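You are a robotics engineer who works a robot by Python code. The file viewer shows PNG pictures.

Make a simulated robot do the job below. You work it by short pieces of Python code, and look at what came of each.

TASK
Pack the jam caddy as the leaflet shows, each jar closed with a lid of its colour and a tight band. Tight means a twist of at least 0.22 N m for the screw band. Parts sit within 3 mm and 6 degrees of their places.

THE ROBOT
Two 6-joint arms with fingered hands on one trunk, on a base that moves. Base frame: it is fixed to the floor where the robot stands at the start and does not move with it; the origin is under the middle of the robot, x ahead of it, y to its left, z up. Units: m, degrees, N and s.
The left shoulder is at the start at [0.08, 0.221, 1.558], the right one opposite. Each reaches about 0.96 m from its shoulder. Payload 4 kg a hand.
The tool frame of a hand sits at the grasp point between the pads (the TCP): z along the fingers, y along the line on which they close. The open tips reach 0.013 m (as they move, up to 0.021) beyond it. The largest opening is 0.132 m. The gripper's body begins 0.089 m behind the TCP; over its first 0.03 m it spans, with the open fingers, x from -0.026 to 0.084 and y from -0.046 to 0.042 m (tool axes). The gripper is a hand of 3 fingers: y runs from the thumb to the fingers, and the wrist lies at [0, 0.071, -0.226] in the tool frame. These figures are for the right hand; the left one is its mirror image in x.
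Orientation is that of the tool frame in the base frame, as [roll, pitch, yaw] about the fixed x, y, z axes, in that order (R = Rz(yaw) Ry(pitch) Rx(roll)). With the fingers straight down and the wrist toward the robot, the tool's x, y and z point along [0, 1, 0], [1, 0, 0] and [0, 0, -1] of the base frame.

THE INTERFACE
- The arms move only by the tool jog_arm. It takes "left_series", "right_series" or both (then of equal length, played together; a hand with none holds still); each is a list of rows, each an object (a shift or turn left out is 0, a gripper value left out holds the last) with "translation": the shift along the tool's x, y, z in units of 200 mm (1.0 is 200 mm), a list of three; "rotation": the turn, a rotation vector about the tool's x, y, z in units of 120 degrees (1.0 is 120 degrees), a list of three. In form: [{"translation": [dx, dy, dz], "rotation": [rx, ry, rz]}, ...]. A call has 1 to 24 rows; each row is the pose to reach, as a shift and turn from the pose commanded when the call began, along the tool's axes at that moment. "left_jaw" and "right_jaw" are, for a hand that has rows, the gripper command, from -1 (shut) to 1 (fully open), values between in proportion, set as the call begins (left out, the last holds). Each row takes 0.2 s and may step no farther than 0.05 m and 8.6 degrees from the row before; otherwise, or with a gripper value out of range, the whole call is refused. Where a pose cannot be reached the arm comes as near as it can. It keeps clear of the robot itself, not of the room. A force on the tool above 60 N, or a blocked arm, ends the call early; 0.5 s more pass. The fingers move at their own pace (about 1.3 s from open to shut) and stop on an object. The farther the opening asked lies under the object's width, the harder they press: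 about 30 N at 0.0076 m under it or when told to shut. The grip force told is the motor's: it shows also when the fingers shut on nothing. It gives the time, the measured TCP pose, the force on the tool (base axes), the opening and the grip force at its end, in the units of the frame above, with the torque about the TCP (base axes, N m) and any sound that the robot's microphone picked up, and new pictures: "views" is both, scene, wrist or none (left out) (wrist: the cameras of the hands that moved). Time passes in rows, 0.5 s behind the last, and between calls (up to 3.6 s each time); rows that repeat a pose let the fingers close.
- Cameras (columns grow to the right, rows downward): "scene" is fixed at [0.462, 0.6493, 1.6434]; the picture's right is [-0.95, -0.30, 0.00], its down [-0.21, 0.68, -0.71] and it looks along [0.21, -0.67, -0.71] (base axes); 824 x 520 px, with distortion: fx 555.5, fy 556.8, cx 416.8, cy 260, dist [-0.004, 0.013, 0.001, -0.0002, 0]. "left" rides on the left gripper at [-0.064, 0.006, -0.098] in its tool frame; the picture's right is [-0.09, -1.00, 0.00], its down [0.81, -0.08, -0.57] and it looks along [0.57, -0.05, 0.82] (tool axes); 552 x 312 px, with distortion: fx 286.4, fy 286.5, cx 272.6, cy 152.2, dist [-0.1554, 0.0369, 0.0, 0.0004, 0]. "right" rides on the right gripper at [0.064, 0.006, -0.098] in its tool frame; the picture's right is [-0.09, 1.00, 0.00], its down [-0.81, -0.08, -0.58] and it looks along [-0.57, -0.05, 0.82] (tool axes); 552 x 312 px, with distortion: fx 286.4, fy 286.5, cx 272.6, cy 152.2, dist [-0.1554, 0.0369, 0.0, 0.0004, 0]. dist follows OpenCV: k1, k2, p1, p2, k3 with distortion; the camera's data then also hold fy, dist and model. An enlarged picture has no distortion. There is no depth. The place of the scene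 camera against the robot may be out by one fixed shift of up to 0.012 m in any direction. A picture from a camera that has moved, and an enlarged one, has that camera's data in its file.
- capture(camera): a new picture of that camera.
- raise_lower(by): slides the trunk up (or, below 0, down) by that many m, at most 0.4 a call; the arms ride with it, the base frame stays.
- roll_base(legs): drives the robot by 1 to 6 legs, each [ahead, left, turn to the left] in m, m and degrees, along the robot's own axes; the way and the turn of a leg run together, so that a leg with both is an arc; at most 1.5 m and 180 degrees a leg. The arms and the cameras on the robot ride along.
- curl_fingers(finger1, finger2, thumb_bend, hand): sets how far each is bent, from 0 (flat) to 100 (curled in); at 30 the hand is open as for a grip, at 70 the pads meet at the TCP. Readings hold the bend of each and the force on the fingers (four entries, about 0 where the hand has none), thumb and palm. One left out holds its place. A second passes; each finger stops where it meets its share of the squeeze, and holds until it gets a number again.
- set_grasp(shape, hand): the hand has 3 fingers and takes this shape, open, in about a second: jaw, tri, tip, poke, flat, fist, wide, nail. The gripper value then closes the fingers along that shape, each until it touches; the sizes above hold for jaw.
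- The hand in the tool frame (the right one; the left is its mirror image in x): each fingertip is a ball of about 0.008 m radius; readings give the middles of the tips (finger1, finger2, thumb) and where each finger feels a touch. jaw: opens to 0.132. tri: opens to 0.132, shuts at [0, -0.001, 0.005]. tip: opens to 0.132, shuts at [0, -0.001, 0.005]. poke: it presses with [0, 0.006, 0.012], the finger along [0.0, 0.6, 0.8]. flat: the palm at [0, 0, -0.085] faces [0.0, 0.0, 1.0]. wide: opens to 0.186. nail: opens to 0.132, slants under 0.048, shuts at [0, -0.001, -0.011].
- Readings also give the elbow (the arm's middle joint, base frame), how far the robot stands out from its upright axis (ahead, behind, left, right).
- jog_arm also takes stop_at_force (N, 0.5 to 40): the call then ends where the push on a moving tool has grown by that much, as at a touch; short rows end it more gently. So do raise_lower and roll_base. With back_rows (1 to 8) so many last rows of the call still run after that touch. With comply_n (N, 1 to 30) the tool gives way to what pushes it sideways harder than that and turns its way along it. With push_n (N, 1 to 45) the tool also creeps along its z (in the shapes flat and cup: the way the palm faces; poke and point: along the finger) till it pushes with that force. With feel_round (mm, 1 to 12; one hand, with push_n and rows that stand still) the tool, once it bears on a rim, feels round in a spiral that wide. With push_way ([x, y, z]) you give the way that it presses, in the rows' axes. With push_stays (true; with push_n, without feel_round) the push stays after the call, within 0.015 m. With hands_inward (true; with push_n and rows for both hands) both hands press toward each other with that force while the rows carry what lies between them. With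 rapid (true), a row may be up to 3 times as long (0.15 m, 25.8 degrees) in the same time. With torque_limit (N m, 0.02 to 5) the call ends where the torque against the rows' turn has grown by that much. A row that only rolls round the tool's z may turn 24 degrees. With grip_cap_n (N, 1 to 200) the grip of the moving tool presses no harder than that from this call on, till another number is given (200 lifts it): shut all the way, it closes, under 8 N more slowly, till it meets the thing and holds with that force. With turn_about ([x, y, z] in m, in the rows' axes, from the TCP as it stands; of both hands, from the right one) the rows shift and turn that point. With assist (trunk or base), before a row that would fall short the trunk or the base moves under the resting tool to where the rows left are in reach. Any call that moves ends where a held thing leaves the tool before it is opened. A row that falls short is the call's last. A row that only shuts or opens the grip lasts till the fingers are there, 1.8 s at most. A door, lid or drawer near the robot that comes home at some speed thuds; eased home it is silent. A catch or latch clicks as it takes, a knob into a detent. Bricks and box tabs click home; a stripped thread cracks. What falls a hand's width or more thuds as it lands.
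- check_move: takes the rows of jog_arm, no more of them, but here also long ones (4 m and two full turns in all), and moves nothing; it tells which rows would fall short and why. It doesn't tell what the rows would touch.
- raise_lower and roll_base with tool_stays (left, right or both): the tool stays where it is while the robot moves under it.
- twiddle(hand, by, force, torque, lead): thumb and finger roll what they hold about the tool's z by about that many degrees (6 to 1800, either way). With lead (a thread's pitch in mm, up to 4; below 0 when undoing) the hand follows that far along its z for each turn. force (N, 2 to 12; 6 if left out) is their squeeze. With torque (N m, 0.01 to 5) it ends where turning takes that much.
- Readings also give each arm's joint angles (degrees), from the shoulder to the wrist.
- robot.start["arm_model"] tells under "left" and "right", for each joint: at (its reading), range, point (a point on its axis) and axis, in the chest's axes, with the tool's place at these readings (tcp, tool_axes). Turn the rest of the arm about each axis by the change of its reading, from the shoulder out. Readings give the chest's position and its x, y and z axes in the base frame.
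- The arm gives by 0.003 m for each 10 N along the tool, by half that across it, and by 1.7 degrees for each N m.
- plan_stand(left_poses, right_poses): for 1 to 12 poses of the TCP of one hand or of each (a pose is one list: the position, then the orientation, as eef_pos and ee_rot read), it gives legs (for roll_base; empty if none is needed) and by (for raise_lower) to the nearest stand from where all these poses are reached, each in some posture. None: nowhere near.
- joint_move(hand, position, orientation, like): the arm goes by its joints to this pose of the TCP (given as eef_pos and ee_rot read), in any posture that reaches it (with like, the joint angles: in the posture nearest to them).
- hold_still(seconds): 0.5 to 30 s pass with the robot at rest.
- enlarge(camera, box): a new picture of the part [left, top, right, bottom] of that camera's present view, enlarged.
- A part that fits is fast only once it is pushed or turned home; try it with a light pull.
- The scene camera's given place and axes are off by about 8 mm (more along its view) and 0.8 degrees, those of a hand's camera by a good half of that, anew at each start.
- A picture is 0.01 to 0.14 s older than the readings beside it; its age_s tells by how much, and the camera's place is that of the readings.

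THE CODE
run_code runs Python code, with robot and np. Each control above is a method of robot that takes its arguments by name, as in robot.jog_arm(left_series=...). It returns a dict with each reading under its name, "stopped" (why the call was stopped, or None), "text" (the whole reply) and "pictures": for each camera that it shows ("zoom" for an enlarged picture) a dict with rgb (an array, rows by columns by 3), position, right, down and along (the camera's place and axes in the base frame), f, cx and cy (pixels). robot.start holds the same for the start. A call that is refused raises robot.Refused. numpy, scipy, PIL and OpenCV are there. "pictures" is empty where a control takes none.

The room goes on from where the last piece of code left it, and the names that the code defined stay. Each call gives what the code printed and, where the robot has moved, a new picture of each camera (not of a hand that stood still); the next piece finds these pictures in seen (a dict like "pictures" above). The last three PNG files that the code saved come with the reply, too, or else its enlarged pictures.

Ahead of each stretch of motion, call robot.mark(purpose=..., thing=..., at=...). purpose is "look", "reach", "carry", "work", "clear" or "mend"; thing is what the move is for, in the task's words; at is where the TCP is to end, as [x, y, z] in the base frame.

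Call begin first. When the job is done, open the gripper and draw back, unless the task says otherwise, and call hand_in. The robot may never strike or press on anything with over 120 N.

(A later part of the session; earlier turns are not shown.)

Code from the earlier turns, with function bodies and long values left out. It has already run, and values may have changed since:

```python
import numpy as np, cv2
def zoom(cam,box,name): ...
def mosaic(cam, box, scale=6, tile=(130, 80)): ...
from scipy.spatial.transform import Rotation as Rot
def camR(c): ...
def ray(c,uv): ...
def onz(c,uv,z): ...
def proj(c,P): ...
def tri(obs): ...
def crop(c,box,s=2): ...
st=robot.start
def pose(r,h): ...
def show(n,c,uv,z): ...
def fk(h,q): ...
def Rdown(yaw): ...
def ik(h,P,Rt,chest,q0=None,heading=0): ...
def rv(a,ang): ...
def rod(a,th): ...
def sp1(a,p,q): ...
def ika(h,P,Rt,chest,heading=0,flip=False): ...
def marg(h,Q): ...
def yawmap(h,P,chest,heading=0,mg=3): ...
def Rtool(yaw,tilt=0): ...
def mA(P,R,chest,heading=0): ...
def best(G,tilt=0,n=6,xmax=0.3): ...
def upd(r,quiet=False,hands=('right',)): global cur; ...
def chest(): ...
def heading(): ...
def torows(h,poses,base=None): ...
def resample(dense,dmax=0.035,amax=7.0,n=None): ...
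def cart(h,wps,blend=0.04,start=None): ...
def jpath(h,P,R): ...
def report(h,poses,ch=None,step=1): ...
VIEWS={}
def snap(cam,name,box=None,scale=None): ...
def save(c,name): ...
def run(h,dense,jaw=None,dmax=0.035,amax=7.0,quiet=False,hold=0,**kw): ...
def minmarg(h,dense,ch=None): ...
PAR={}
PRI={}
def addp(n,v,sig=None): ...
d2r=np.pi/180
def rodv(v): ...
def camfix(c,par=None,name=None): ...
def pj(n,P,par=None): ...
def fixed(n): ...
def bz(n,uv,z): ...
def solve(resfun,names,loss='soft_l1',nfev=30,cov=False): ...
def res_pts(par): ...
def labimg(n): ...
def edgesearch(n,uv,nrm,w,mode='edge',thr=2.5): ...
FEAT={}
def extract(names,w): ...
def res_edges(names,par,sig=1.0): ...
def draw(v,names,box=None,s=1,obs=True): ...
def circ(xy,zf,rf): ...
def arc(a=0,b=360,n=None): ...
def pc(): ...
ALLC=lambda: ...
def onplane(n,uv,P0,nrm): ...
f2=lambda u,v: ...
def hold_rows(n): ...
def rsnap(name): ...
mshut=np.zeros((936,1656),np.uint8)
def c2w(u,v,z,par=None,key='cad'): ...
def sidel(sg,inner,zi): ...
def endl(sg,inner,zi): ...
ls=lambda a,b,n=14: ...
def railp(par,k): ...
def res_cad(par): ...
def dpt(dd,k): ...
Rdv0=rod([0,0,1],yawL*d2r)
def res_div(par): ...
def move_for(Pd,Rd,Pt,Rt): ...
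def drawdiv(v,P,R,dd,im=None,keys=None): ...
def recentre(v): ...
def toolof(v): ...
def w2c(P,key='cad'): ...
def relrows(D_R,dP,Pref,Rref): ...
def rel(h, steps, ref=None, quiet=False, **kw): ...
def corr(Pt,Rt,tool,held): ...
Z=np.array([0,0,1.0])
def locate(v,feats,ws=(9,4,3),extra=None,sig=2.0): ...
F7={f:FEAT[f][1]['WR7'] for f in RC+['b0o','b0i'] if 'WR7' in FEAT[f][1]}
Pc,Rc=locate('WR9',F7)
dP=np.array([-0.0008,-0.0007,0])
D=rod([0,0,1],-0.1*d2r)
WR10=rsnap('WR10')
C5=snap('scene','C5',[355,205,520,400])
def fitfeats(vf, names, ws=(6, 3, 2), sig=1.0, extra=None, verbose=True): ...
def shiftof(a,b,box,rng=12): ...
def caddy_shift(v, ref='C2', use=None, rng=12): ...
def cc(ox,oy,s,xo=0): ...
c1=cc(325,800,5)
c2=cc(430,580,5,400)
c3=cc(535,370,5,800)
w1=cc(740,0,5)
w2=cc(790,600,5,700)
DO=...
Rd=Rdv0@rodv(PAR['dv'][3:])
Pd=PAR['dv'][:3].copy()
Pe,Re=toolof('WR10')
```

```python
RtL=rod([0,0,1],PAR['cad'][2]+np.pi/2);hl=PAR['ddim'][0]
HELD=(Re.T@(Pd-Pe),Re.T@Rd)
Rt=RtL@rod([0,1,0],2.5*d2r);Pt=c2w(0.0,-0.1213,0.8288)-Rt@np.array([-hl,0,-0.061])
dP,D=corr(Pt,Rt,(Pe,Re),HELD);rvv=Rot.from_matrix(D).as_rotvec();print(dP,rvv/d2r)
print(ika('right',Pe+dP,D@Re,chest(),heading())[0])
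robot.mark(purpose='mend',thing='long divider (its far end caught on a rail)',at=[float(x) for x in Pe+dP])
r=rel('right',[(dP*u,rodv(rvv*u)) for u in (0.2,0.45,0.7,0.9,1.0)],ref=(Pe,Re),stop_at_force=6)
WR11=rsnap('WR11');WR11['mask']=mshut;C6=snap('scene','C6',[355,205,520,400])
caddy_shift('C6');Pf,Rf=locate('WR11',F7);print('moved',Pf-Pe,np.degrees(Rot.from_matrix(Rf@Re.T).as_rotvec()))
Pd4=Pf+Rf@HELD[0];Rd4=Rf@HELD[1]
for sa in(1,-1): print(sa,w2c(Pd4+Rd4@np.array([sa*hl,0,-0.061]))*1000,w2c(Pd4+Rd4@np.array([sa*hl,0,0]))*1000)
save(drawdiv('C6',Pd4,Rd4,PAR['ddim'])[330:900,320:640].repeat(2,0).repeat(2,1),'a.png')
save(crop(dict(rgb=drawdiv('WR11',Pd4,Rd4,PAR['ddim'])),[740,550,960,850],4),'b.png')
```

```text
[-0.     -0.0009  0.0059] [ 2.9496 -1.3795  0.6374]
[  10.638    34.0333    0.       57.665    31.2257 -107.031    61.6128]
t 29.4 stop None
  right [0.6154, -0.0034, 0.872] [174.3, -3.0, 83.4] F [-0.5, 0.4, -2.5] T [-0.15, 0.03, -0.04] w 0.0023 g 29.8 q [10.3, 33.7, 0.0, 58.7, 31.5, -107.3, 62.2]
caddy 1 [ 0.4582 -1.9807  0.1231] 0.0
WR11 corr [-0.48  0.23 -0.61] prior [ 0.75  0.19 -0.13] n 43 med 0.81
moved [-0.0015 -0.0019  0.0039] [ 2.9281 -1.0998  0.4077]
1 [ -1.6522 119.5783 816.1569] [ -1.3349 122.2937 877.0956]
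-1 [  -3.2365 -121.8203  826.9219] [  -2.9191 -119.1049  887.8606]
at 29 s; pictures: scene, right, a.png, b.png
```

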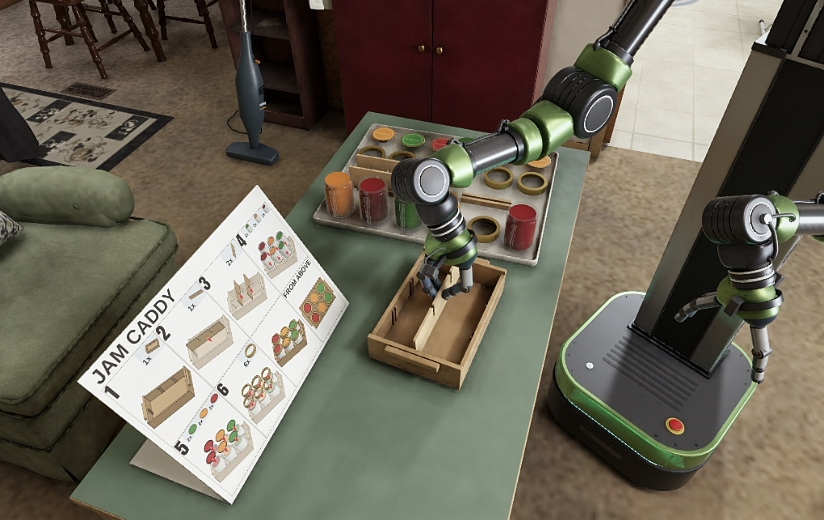

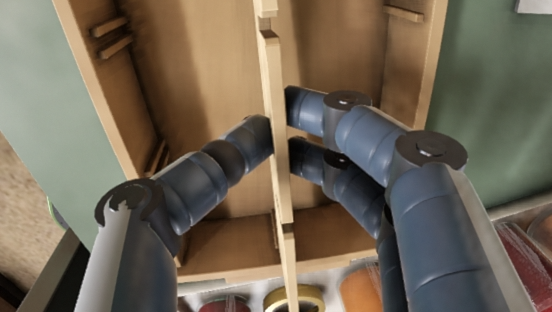

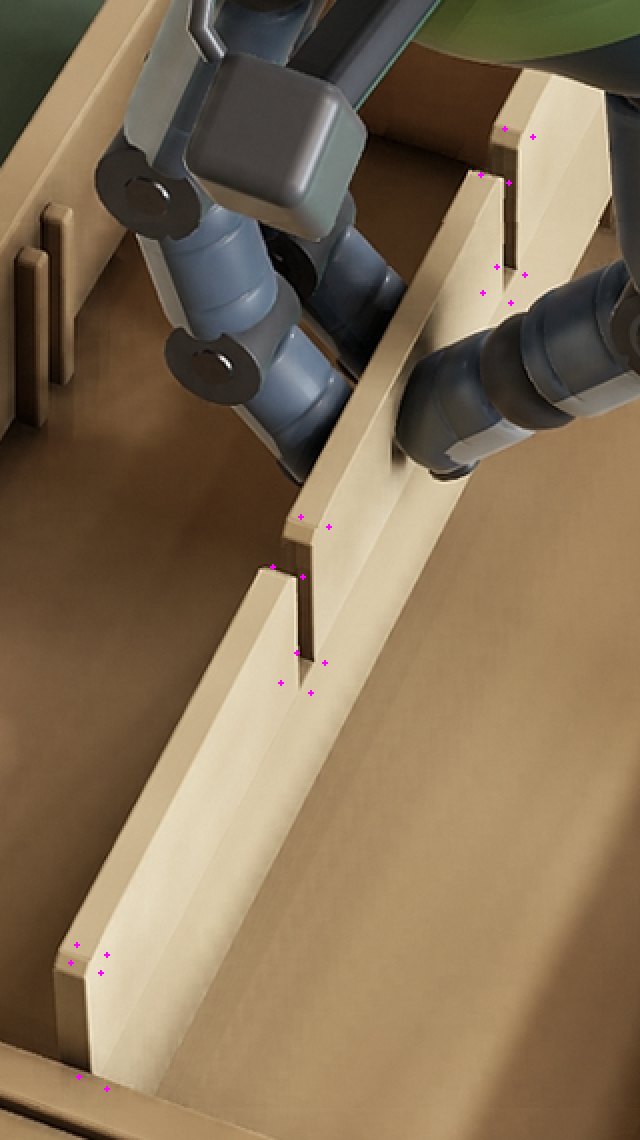

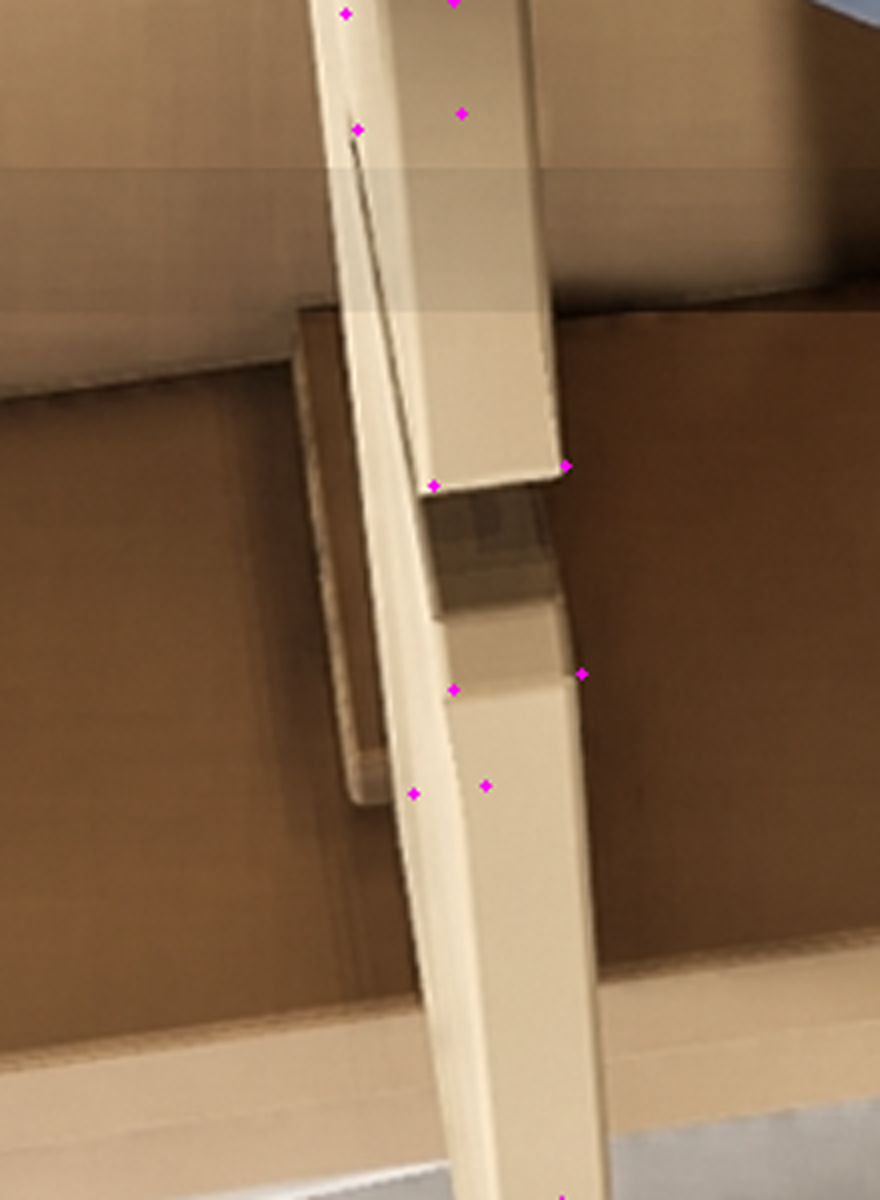

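```python
cd=PAR['cdim']
CPTS=[(cd[0],cd[1],cd[4]),(-cd[0],cd[1],cd[4]),(-cd[0],-cd[1],cd[4]),(-cd[0],cd[1],cd[7]),(-0.048,cd[1]+0.01,cd[4]-0.005),(0.048,cd[1]+0.01,cd[4]-0.005),(0.078,0.047,0.828),(0.078,-0.036,0.828),(-cd[0],-cd[1]+0.01,cd[5])]
def caddy6(v,ref='C2',rng=30):
    ob=[]
    for q in CPTS:
        u=pj(ref,c2w(*q,key='cad0'));x,y=int(u[0]),int(u[1])
        s,sc=shiftof(VIEWS[ref]['rgb'],VIEWS[v]['rgb'],[x-16,y-16,x+16,y+16],rng)
        print(np.round(q,3),np.round(s,1),round(float(sc),2))
        if sc>0.75: ob.append((q,u+s))
    addp('c6',np.zeros(6),[0.02]*3+[0.2]*3)
    def P(p,q):
        o=np.array([0,0,cd[7]]);l=rodv(p['c6'][3:])@(np.array(q)-o)+o+p['c6'][:3];return c2w(*l,key='cad0')
    solve(lambda p:np.concatenate([(pj(v,P(p,q),p)-uv)/0.4 for q,uv in ob]),['c6'],loss='cauchy')
    print(PAR['c6'][:3]*1000,PAR['c6'][3:]/d2r)
caddy6('C6');save(C6,'a.png')
```

```text
[0.088 0.131 0.841] [ -0.8 -22.7] 0.99
[-0.088  0.131  0.841] [  1.9 -23.8] 0.99
[-0.088 -0.131  0.841] [-0.9 -5.1] 0.99
[-0.088  0.131  0.783] [ -0.2 -17.8] 0.94
[-0.048  0.141  0.836] [  1.2 -23.6] 0.98
[0.048 0.141 0.836] [ -0.5 -23.8] 0.95
[0.078 0.047 0.828] [ -1.1 -16.2] 0.93
[ 0.078 -0.036  0.828] [ -0.9 -10.3] 0.92
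[-0.088 -0.121  0.834] [-1.  -5.1] 0.99
[ 0.8529 -0.1849  4.2983] [ 1.8551 -0.0321  0.0789]
at 29 s; pictures: a.png
```

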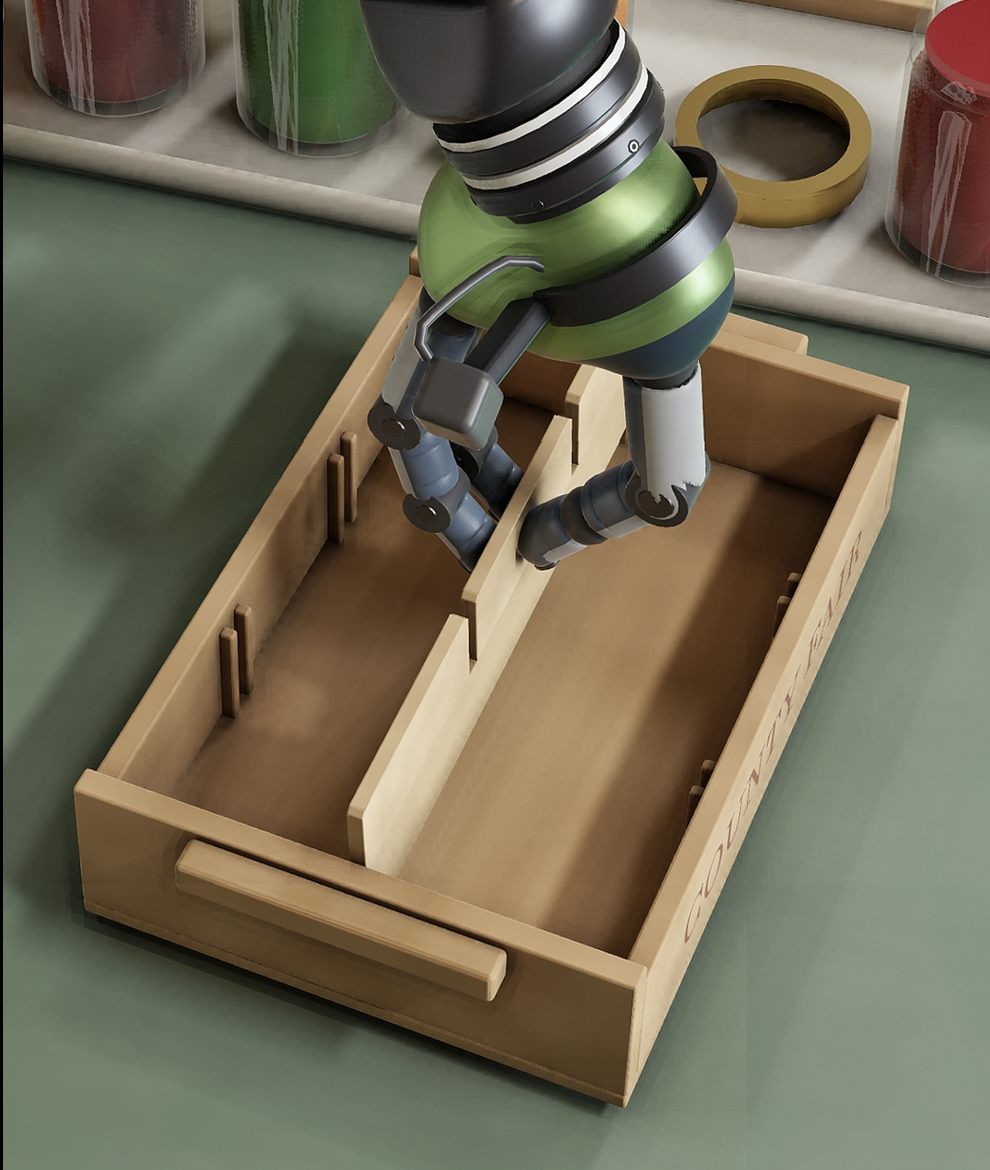

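```python
def track(ref,v,obs,rng=25,half=10):
    out={}
    H,W=VIEWS[ref]['rgb'].shape[:2]
    for k,uv in obs.items():
        x,y=int(round(uv[0])),int(round(uv[1]))
        rg=min(rng,x-half,y-half,W-x-half-1,H-y-half-1)
        if rg<3: continue
        s,sc=shiftof(VIEWS[ref]['rgb'],VIEWS[v]['rgb'],[x-half,y-half,x+half,y+half],rg)
        if sc>0.8: out[k]=tuple(np.array(uv)+s)
    return out
DO5=DO
DO={'C6':track('C5','C6',DO5['C5'],half=12),'WR11':track('WR10','WR11',DO5['WR10'],rng=8,half=12)}
print({v:len(o) for v,o in DO.items()})
c2w_plain=c2w
def c2w6(u,v,z,par=None,key='cad'):
    par=PAR if par is None else par
    u,v,z=np.broadcast_arrays(u,v,z);o=np.array([0,0,par['cdim'][7]])
    l=(np.stack([u,v,z],-1)-o)@rodv(par['c6'][3:]).T+o+par['c6'][:3]
    return c2w_plain(l[...,0],l[...,1],l[...,2],par,'cad0')
c2w=c2w6
PAR['v_WR11']=recentre('WR11').copy()
OB=fitfeats({'WR11':F7},['v_WR11','dv'],ws=(9,5,3),sig=2.0,extra=res_div)
print(np.round(res_div(PAR),1),PAR['v_WR11'][:3]*1000)
save(draw('WR11',[],obs=False),'b.png')
im=WR11['rgb'].copy()
for fn,t in F7.items():
    for u in pj('WR11',FEAT[fn][0](PAR,t)): cv2.circle(im,(int(round(u[0])),int(round(u[1]))),1,(0,255,255),-1)
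Rd=Rdv0@rodv(PAR['dv'][3:]);Pd=PAR['dv'][:3].copy();print(Pd,PAR['dv'][3:]/d2r)
save(drawdiv('WR11',Pd,Rd,PAR['ddim'],im),'b.png')
c2w=c2w_plain
def w2c6(P):
    o=np.array([0,0,cd[7]]);return rodv(PAR['c6'][3:]).T@(w2c(P,'cad0')-o-PAR['c6'][:3])+o
for sa in(1,-1): print(sa,w2c6(Pd+Rd@np.array([sa*hl,0,-0.061]))*1000,w2c6(Pd+Rd@np.array([sa*hl,0,0]))*1000)
```

```text
{'C6': 20, 'WR11': 13}
fit n 130 med 0.81 {'dv': [0.09, 0.19, 0.2, 4.57, 2.3, 1.34]}
[-0.5  0.  -1.1  1.  -0.5 -0.2 -0.6 -0.1 -0.7 -0.5 -0.6 -0.5 -0.7 -0.5 -0.4 -0.2 -1.1 -1.  -1.1  0.1  0.1 -1.1  0.5 -0.3 -0.6 -0.6 -0.3 -0.3 -0.4 -0.5 -0.1
 -0.3  0.4 -0.3  1.1  0.3 -0.7 -0.7 -1.3  3.1 -1.2  0.6  2.  -0.6 -1.7  0.3  0.7 -0.2 -1.2 -0.  -0.4  0.1 -1.7 -0.9 -0.3  0.9 -0.8  1.6  0.6 -0.6 -1.1 -0.3
  0.4 -0.5 -0.7 -0. ] [1.0401 0.6959 0.2579]
[ 0.6164 -0.002   0.8831] [ 0.1942  3.5992 -0.762 ]
1 [  0.6361 118.3276 806.5245] [  0.9014 124.1243 867.2478]
-1 [  -2.3952 -122.2023  829.4988] [  -2.13   -116.4056  890.2222]
at 29 s; pictures: b.png
```

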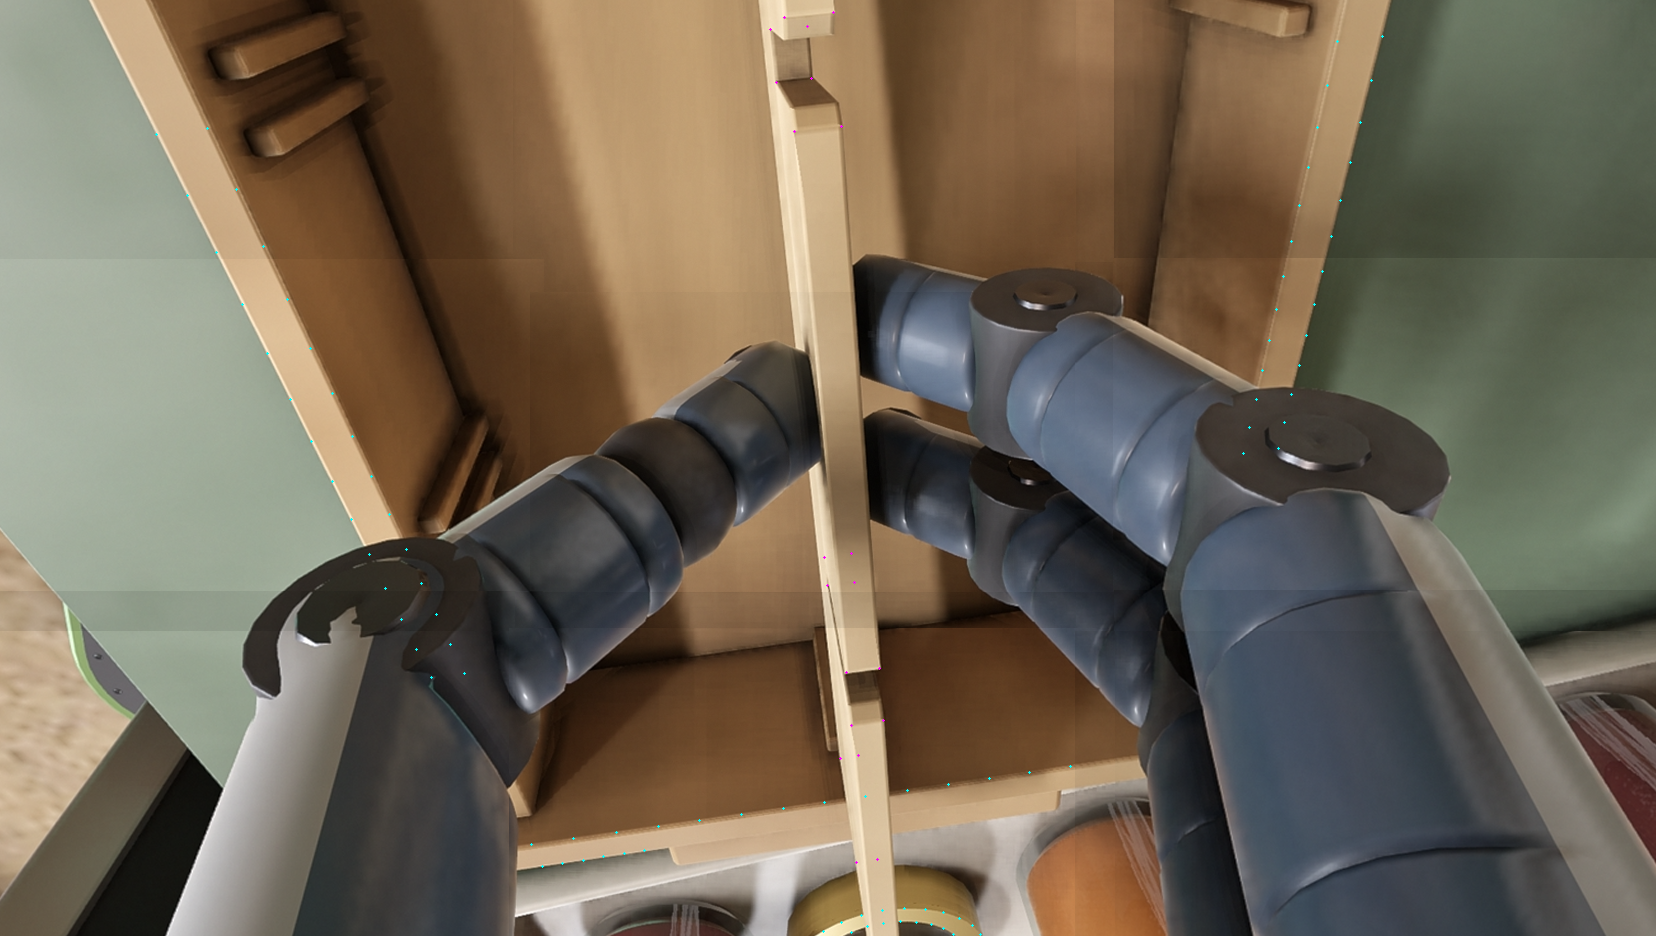

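```python
r=upd(robot.hold_still(seconds=4));print(r['text'])
C7=snap('scene','C7',[355,205,520,400]);caddy6('C7')
```

```text
t 33.4 stop None
  right [0.6153, -0.0033, 0.872] [174.3, -3.0, 83.4] F [0.0, 0.3, -2.2] T [-0.14, 0.02, -0.03] w 0.0023 g 29.9 q [10.3, 33.7, 0.0, 58.7, 31.5, -107.4, 62.2]
time_s: 33.4
left_eef_pos: [0.1313, -0.0379, 0.8604]
left_ee_rot: [179.9, 0.0, 46.4]
left_force: [-0.5, 1.0, -0.4]
left_mean force: [0.14, 0.02, -0.21]
left_ft_torque: [0.04, -0.01, -0.01]
left_width: 0.1318
left_gripper_force: 0.1
left_shape: jaw
left_bend: [30.0, 30.0, 30.0]
left_finger forces: [0.1, 0.1, 0.0, 0.0, 0.0, 0.0]
left_fingertips: [[-0.0118, 0.0746, 0.005], [0.0117, 0.0743, 0.0053], [-0.0003, -0.0745, 0.0038]]
left_joint angles: [-28.7, -7.9, 0.0, 111.6, -41.3, -109.0, -88.5]
left_elbow: [-0.1044, -0.2705, 1.0443]
right_eef_pos: [0.6153, -0.0033, 0.872]
right_ee_rot: [174.3, -3.0, 83.4]
right_force: [0.0, 0.3, -2.2]
right_mean force: [-0.07, -0.2, -2.86]
right_ft_torque: [-0.14, 0.02, -0.03]
right_width: 0.0023
right_gripper_force: 29.9
right_shape: jaw
right_bend: [70.0, 70.0, 72.0]
right_finger forces: [13.9, 13.6, 0.0, 0.0, 27.4, 0.1]
right_fingertips: [[0.0118, 0.0082, 0.0051], [-0.0116, 0.008, 0.0041], [0.0004, -0.0078, 0.0035]]
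right_touch: [[0.0126, 0.0029, 0.0041], [-0.0107, 0.0015, 0.0046], [-0.0004, -0.0017, 0.0037]]
right_joint angles: [10.3, 33.7, 0.0, 58.7, 31.5, -107.4, 62.2]
right_elbow: [0.4459, -0.2885, 1.1295]
trunk travel left (down, up): [-0.672, 0.168]
robot x, y, heading: [0.0609, -0.443, 61.6]
stands out: [0.728, 0.29, 0.317, 0.382]
chest position: [0.0636, -0.4376, 1.42]
chest axes: [[0.4775, 0.8786, -0.0027], [-0.8786, 0.4775, 0.0006], [0.0018, 0.0021, 1.0]]
[0.088 0.131 0.841] [ -0.8 -22.2] 0.97
[-0.088  0.131  0.841] [  2.3 -23.8] 0.98
[-0.088 -0.131  0.841] [-0.9 -5.1] 0.99
[-0.088  0.131  0.783] [  0.  -17.2] 0.95
[-0.048  0.141  0.836] [  1.7 -24.3] 0.98
[0.048 0.141 0.836] [ -0.1 -23.7] 0.97
[0.078 0.047 0.828] [ -1.  -16.1] 0.92
[ 0.078 -0.036  0.828] [ -0.9 -10.2] 0.91
[-0.088 -0.121  0.834] [-1.  -5.2] 0.99
[0.7534 0.0474 4.5525] [ 1.9141 -0.0379  0.1076]
at 33 s; pictures: scene, 382_zoom.png, 383_zoom.png, 384_zoom.png
```

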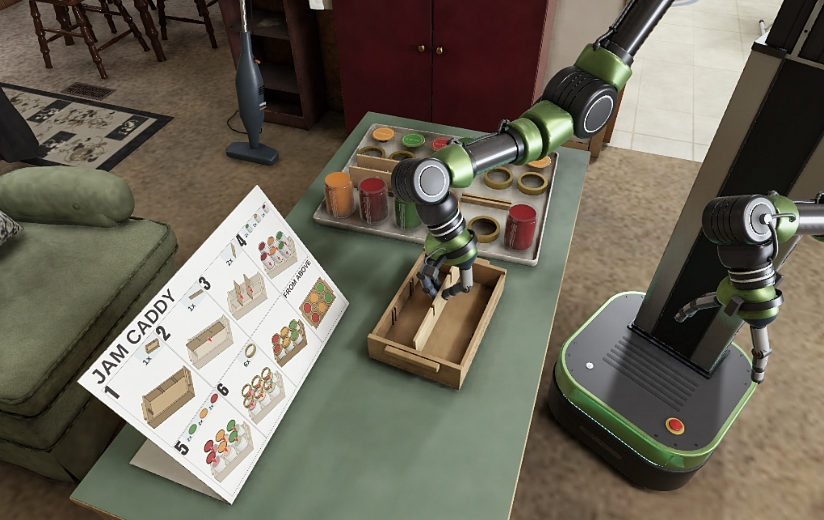

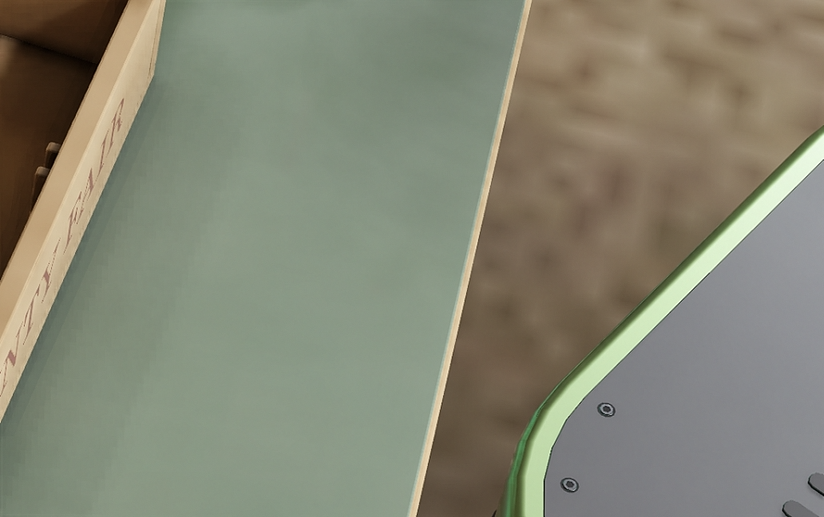

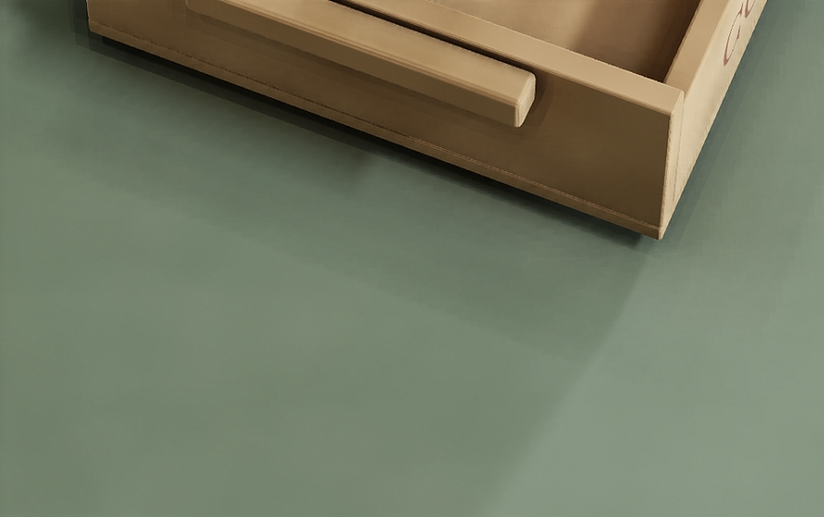

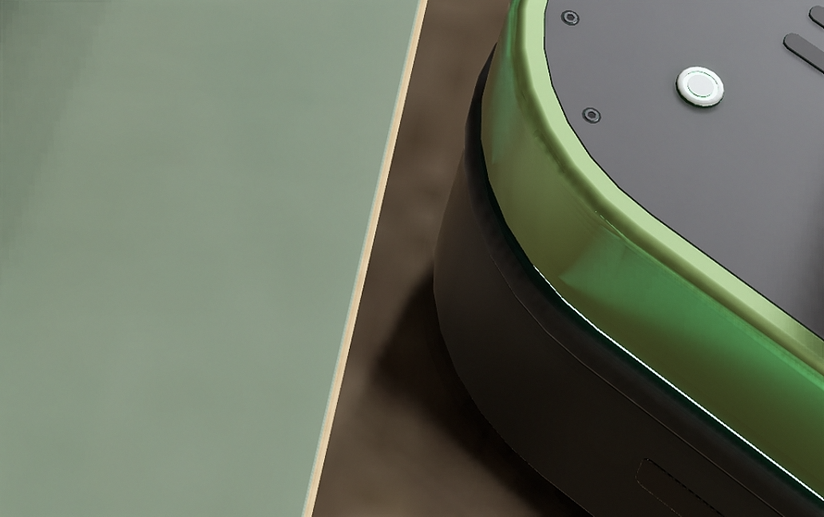

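```python
def intool(v,uv,tool,x=0):
    P,R=tool;Q=onplane(v,uv,P+R[:,0]*x,R[:,0]);return R.T@(Q-P)
tl=toolof('WR7')
for uv in [(589,292),(600,340),(611,378),(575,400),(545,420),(515,450),(513,470),(690,375),(660,270),(640,285)]: print('shut',uv,intool('C2',uv,tl)*1000)
for uv in [(1145,520),(1180,580),(1217,637),(1240,700),(1256,760),(1290,802),(1322,770),(1297,610),(1225,490)]: print('open',uv,intool('T0',uv,pose(st,'left'))*1000)
PAR['cad']=PAR['cad0']+[0.0007,-0.001,0.001]
yL=PAR['cad'][2]/d2r+90
def Rroll(yaw,roll=0,pitch=0): return Rot.from_euler('xyz',[180+roll,pitch,yaw],degrees=True).as_matrix()
for v_ in (-0.07,-0.085,-0.095):
  for z in (0.835,0.865):
    print(v_,z,[np.round(ika('right',c2w(0.012,v_,z),Rroll(yL+dy,ro),chest(),heading())[0][5],1) for dy,ro in ((0,0),(0,-3),(0,3),(-6,0))])
```

```text
shut (589, 292) [  0.     -20.5505 -74.3389]
shut (600, 340) [  0.     -24.6734 -56.6876]
shut (611, 378) [ -0.     -28.6979 -42.6897]
shut (575, 400) [  0.     -18.1892 -29.0778]
shut (545, 420) [ -0.      -9.241  -16.7465]
shut (515, 450) [ 0.     -0.2003  0.2377]
shut (513, 470) [0.     0.1991 9.3215]
shut (690, 375) [ -0.     -52.0064 -53.5445]
shut (660, 270) [ -0.     -40.7603 -90.8215]
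shut (640, 285) [  0.     -35.3306 -82.8773]
open (1145, 520) [ -0.     -24.4382 -77.9852]
open (1180, 580) [  0.     -35.8317 -59.6781]
open (1217, 637) [ -0.     -47.9338 -42.1296]
open (1240, 700) [ -0.     -56.681  -21.0467]
open (1256, 760) [ -0.     -63.5958   0.0278]
open (1290, 802) [ -0.     -74.9701  13.4358]
open (1322, 770) [  0.     -82.3917  -1.0088]
open (1297, 610) [ -0.     -68.4979 -56.7259]
open (1225, 490) [ -0.     -44.8116 -92.6876]
-0.07 0.835 [np.float64(-111.6), np.float64(-110.9), np.float64(-112.3), np.float64(-109.2)]
-0.07 0.865 [np.float64(-116.2), np.float64(-115.4), np.float64(-116.9), np.float64(-113.6)]
-0.085 0.835 [np.float64(-113.4), np.float64(-112.5), np.float64(-114.2), np.float64(-110.9)]
-0.085 0.865 [np.float64(-117.9), np.float64(-117.0), np.float64(-118.6), np.float64(-115.2)]
-0.095 0.835 [np.float64(-114.5), np.float64(-113.6), np.float64(-115.3), np.float64(-112.0)]
-0.095 0.865 [np.float64(-118.9), np.float64(-118.0), np.float64(-119.7), np.float64(-116.3)]
at 33 s; pictures: none, as the robot has not moved
```

```python
Pf,Rf=toolof('WR11')
piv=c2w(0,-cd[1],cd[7]);uax=rod([0,0,1],PAR['cad'][2])@np.array([1.0,0,0])
steps=[]
for a in (0.5,1.0,1.4,1.7,1.95):
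    D=rod(uax,-a*d2r);steps.append((piv+D@(Pf-piv)-Pf,D))
print(steps[-1][0])
robot.mark(purpose='mend',thing='long divider wedged in the caddy: set the caddy down, then nudge the caught end over its slot',at=[float(x) for x in c2w(0.0137,-0.07,0.833)])
r=rel('right',steps,ref=(Pf,Rf))
r=upd(robot.curl_fingers(finger1=19,finger2=19,thumb_bend=55,hand='right'));print(r['right_fingertips'],r['right_bend'])
C8=snap('scene','C8',[355,205,520,400]);caddy6('C8');caddy_shift('C8');save(C8,'a.png')
```

```text
[ 0.0003  0.0029 -0.0045]
t 35.1 stop None
  right [0.6151, -0.001, 0.8683] [174.2, -1.0, 83.4] F [0.6, 0.0, -0.6] T [-0.15, 0.0, -0.08] w 0.0019 g 30.2 q [9.7, 35.4, 0.0, 55.1, 30.4, -106.7, 62.7]
t 36.5 stop None
  right [0.6144, -0.0014, 0.867] [174.1, -1.2, 83.5] F [-0.6, -0.1, 0.1] T [0.03, 0.02, -0.01] w 0.0961 g 0.1 q [9.8, 35.1, 0.0, 55.7, 30.5, -106.8, 62.6]
[[0.0122, 0.0759, 0.0028], [-0.0116, 0.0757, 0.0028], [-0.0005, -0.0343, 0.0041]] [28.0, 29.0, 55.0]
[0.088 0.131 0.841] [ 2.  -0.8] 0.98
[-0.088  0.131  0.841] [ 3.4 -4. ] 0.98
[-0.088 -0.131  0.841] [-2.5 -4.4] 0.95
[-0.088  0.131  0.783] [ 3.2 -3.8] 0.98
[-0.048  0.141  0.836] [ 3.2 -2.7] 0.98
[0.048 0.141 0.836] [ 2.4 -1.2] 0.95
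[0.078 0.047 0.828] [-0.1 -1.6] 0.93
[ 0.078 -0.036  0.828] [-1.7 -1.8] 0.81
[-0.088 -0.121  0.834] [-2.4 -4.5] 0.97
[ 0.491  -0.8576  0.2186] [-0.0028 -0.0467  0.4008]
caddy 6 [ 0.3474 -1.0348  0.3832] 0.36
at 37 s; pictures: scene, right, a.png
```

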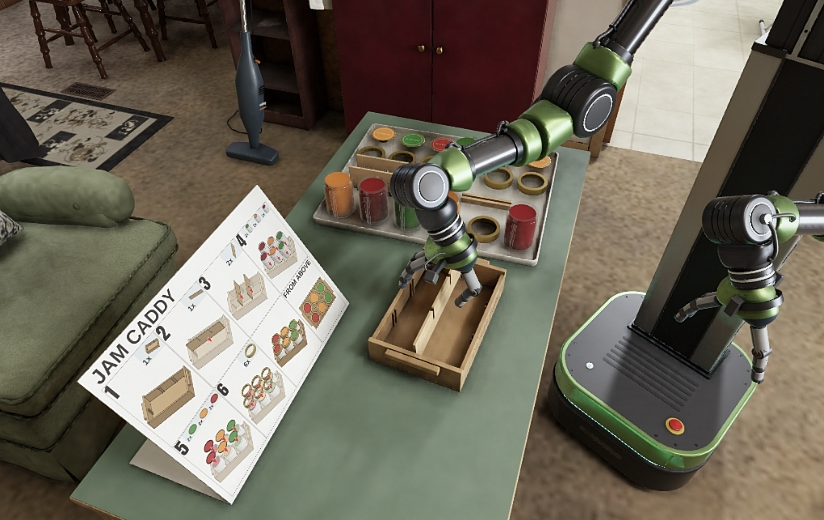

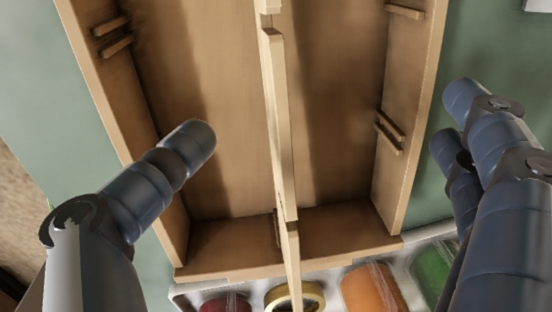

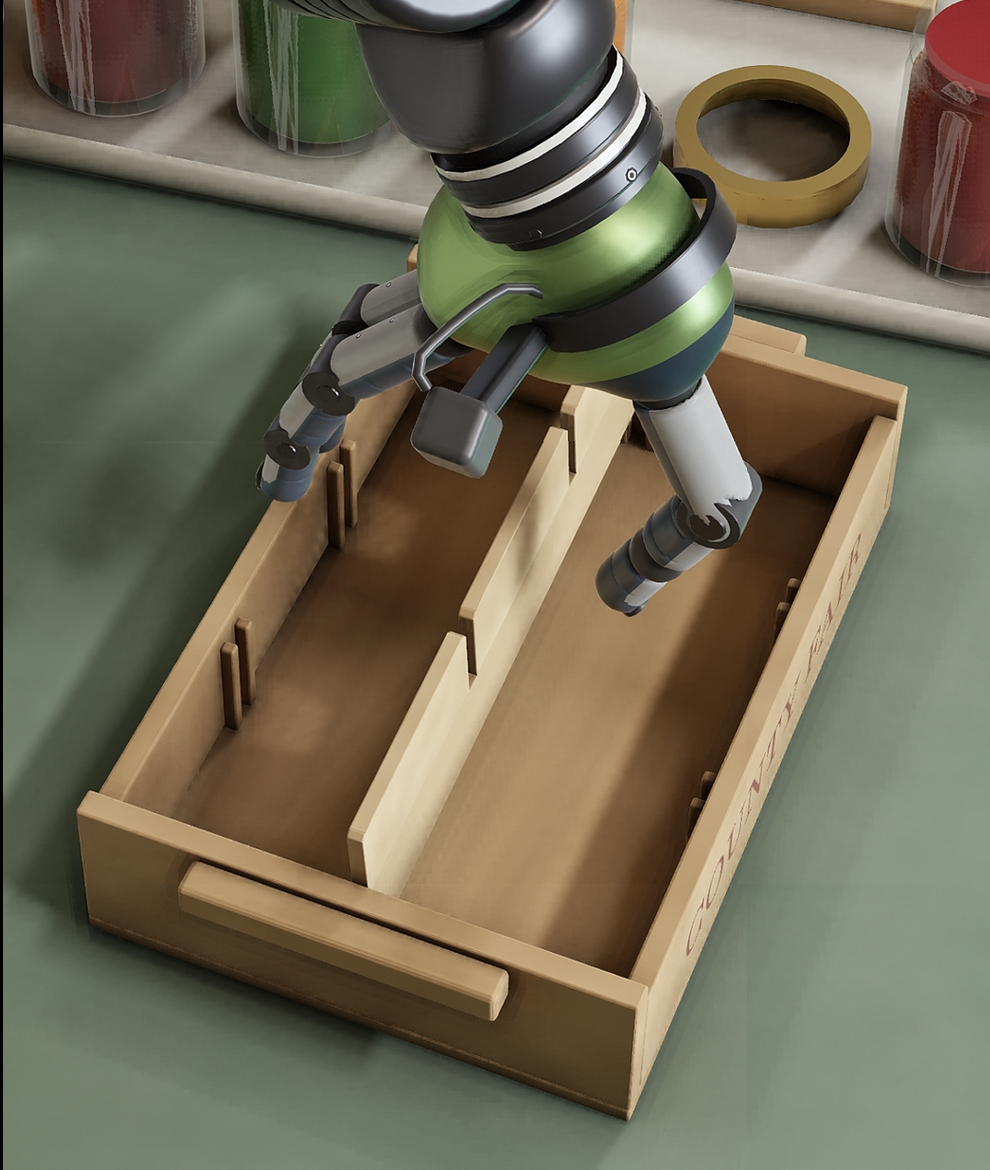

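```python
yL=PAR['cad'][2]/d2r+90
Pp=c2w(0.0150,-0.07,0.833);Rp=Rroll(yL-4,3)
d=cart('right',[(c2w(0.016,-0.03,0.856),Rroll(yL-2,0)),(Pp,Rp)],blend=0.012)
print(minmarg('right',d))
ck=robot.check_move(right_series=torows('right',resample(d,0.015,4)));print(ck['text'])
import re,ast
tp=ast.literal_eval(re.search(r'right fingertips.*?: (\[\[.*?\]\])',ck['text']).group(1));tpc=np.array([w2c(t) for t in tp]);print(tpc)
if tpc[:2,0].min()>0.099:
    r=run('right',d,dmax=0.015,amax=4);print(r['right_fingertips'],r['right_bend'],r['right_finger forces'])
    WR12=rsnap('WR12');C9=snap('scene','C9',[355,205,520,400]);save(WR12,'a.png');save(C9,'b.png')
```

```text
4.640759597856984
every row is in reach
right fingertips at the last pose, as now bent (base frame): [[0.701, -0.076, 0.828], [0.697, -0.099, 0.828], [0.591, -0.069, 0.833]]
[[ 0.0917 -0.063   0.828 ]
 [ 0.0902 -0.0863  0.828 ]
 [-0.0184 -0.0678  0.833 ]]
at 37 s; pictures: scene
```

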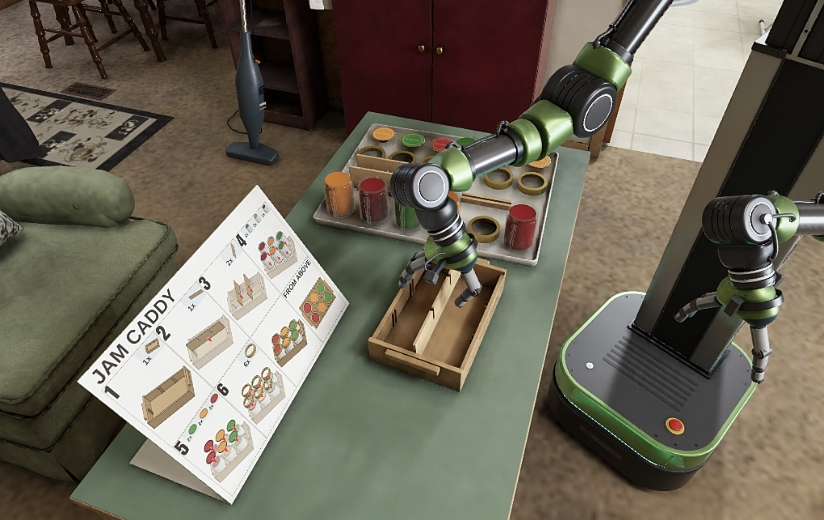

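```python
r=upd(robot.curl_fingers(finger1=19,finger2=19,hand='right'));print(r['right_fingertips'],r['right_bend'])
tpc=np.array([w2c(Pp+Rp@np.array(t)) for t in r['right_fingertips']]);print(tpc)
if tpc[:2,0].min()>0.099:
    d=cart('right',[(c2w(0.016,-0.03,0.856),Rroll(yL-2,0)),(Pp,Rp)],blend=0.012)
    r=run('right',d,dmax=0.015,amax=4);print(r['right_fingertips'],r['right_bend'],r['right_finger forces'])
    WR12=rsnap('WR12');C9=snap('scene','C9',[355,205,520,400]);save(WR12,'a.png');save(C9,'b.png')
```

```text
t 37.5 stop None
  right [0.6144, -0.0014, 0.867] [174.1, -1.2, 83.5] F [0.1, 0.3, 0.1] T [0.0, 0.0, -0.02] w 0.1055 g 0.1 q [9.8, 35.1, 0.0, 55.7, 30.5, -106.8, 62.6]
[[0.0119, 0.0865, -0.001], [-0.0117, 0.0856, 0.0006], [-0.0005, -0.0343, 0.0041]] [19.0, 19.0, 55.0]
[[ 0.1021 -0.0642  0.8295]
 [ 0.0994 -0.0876  0.8279]
 [-0.0194 -0.0681  0.8307]]
t 39.3 stop None
  right [0.625, -0.0747, 0.8353] [-177.0, 0.0, 80.2] F [0.2, 0.4, 0.2] T [0.01, 0.02, 0.03] w 0.1054 g 0.1 q [18.2, 30.8, 0.0, 55.9, 35.8, -111.4, 59.0]
[[0.0119, 0.0865, -0.001], [-0.0117, 0.0856, 0.0006], [-0.0005, -0.0343, 0.0041]] [19.0, 19.0, 55.0] [0.1, 0.0, 0.0, 0.0, 0.1, 0.1]
at 39 s; pictures: scene, right, a.png, b.png
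```

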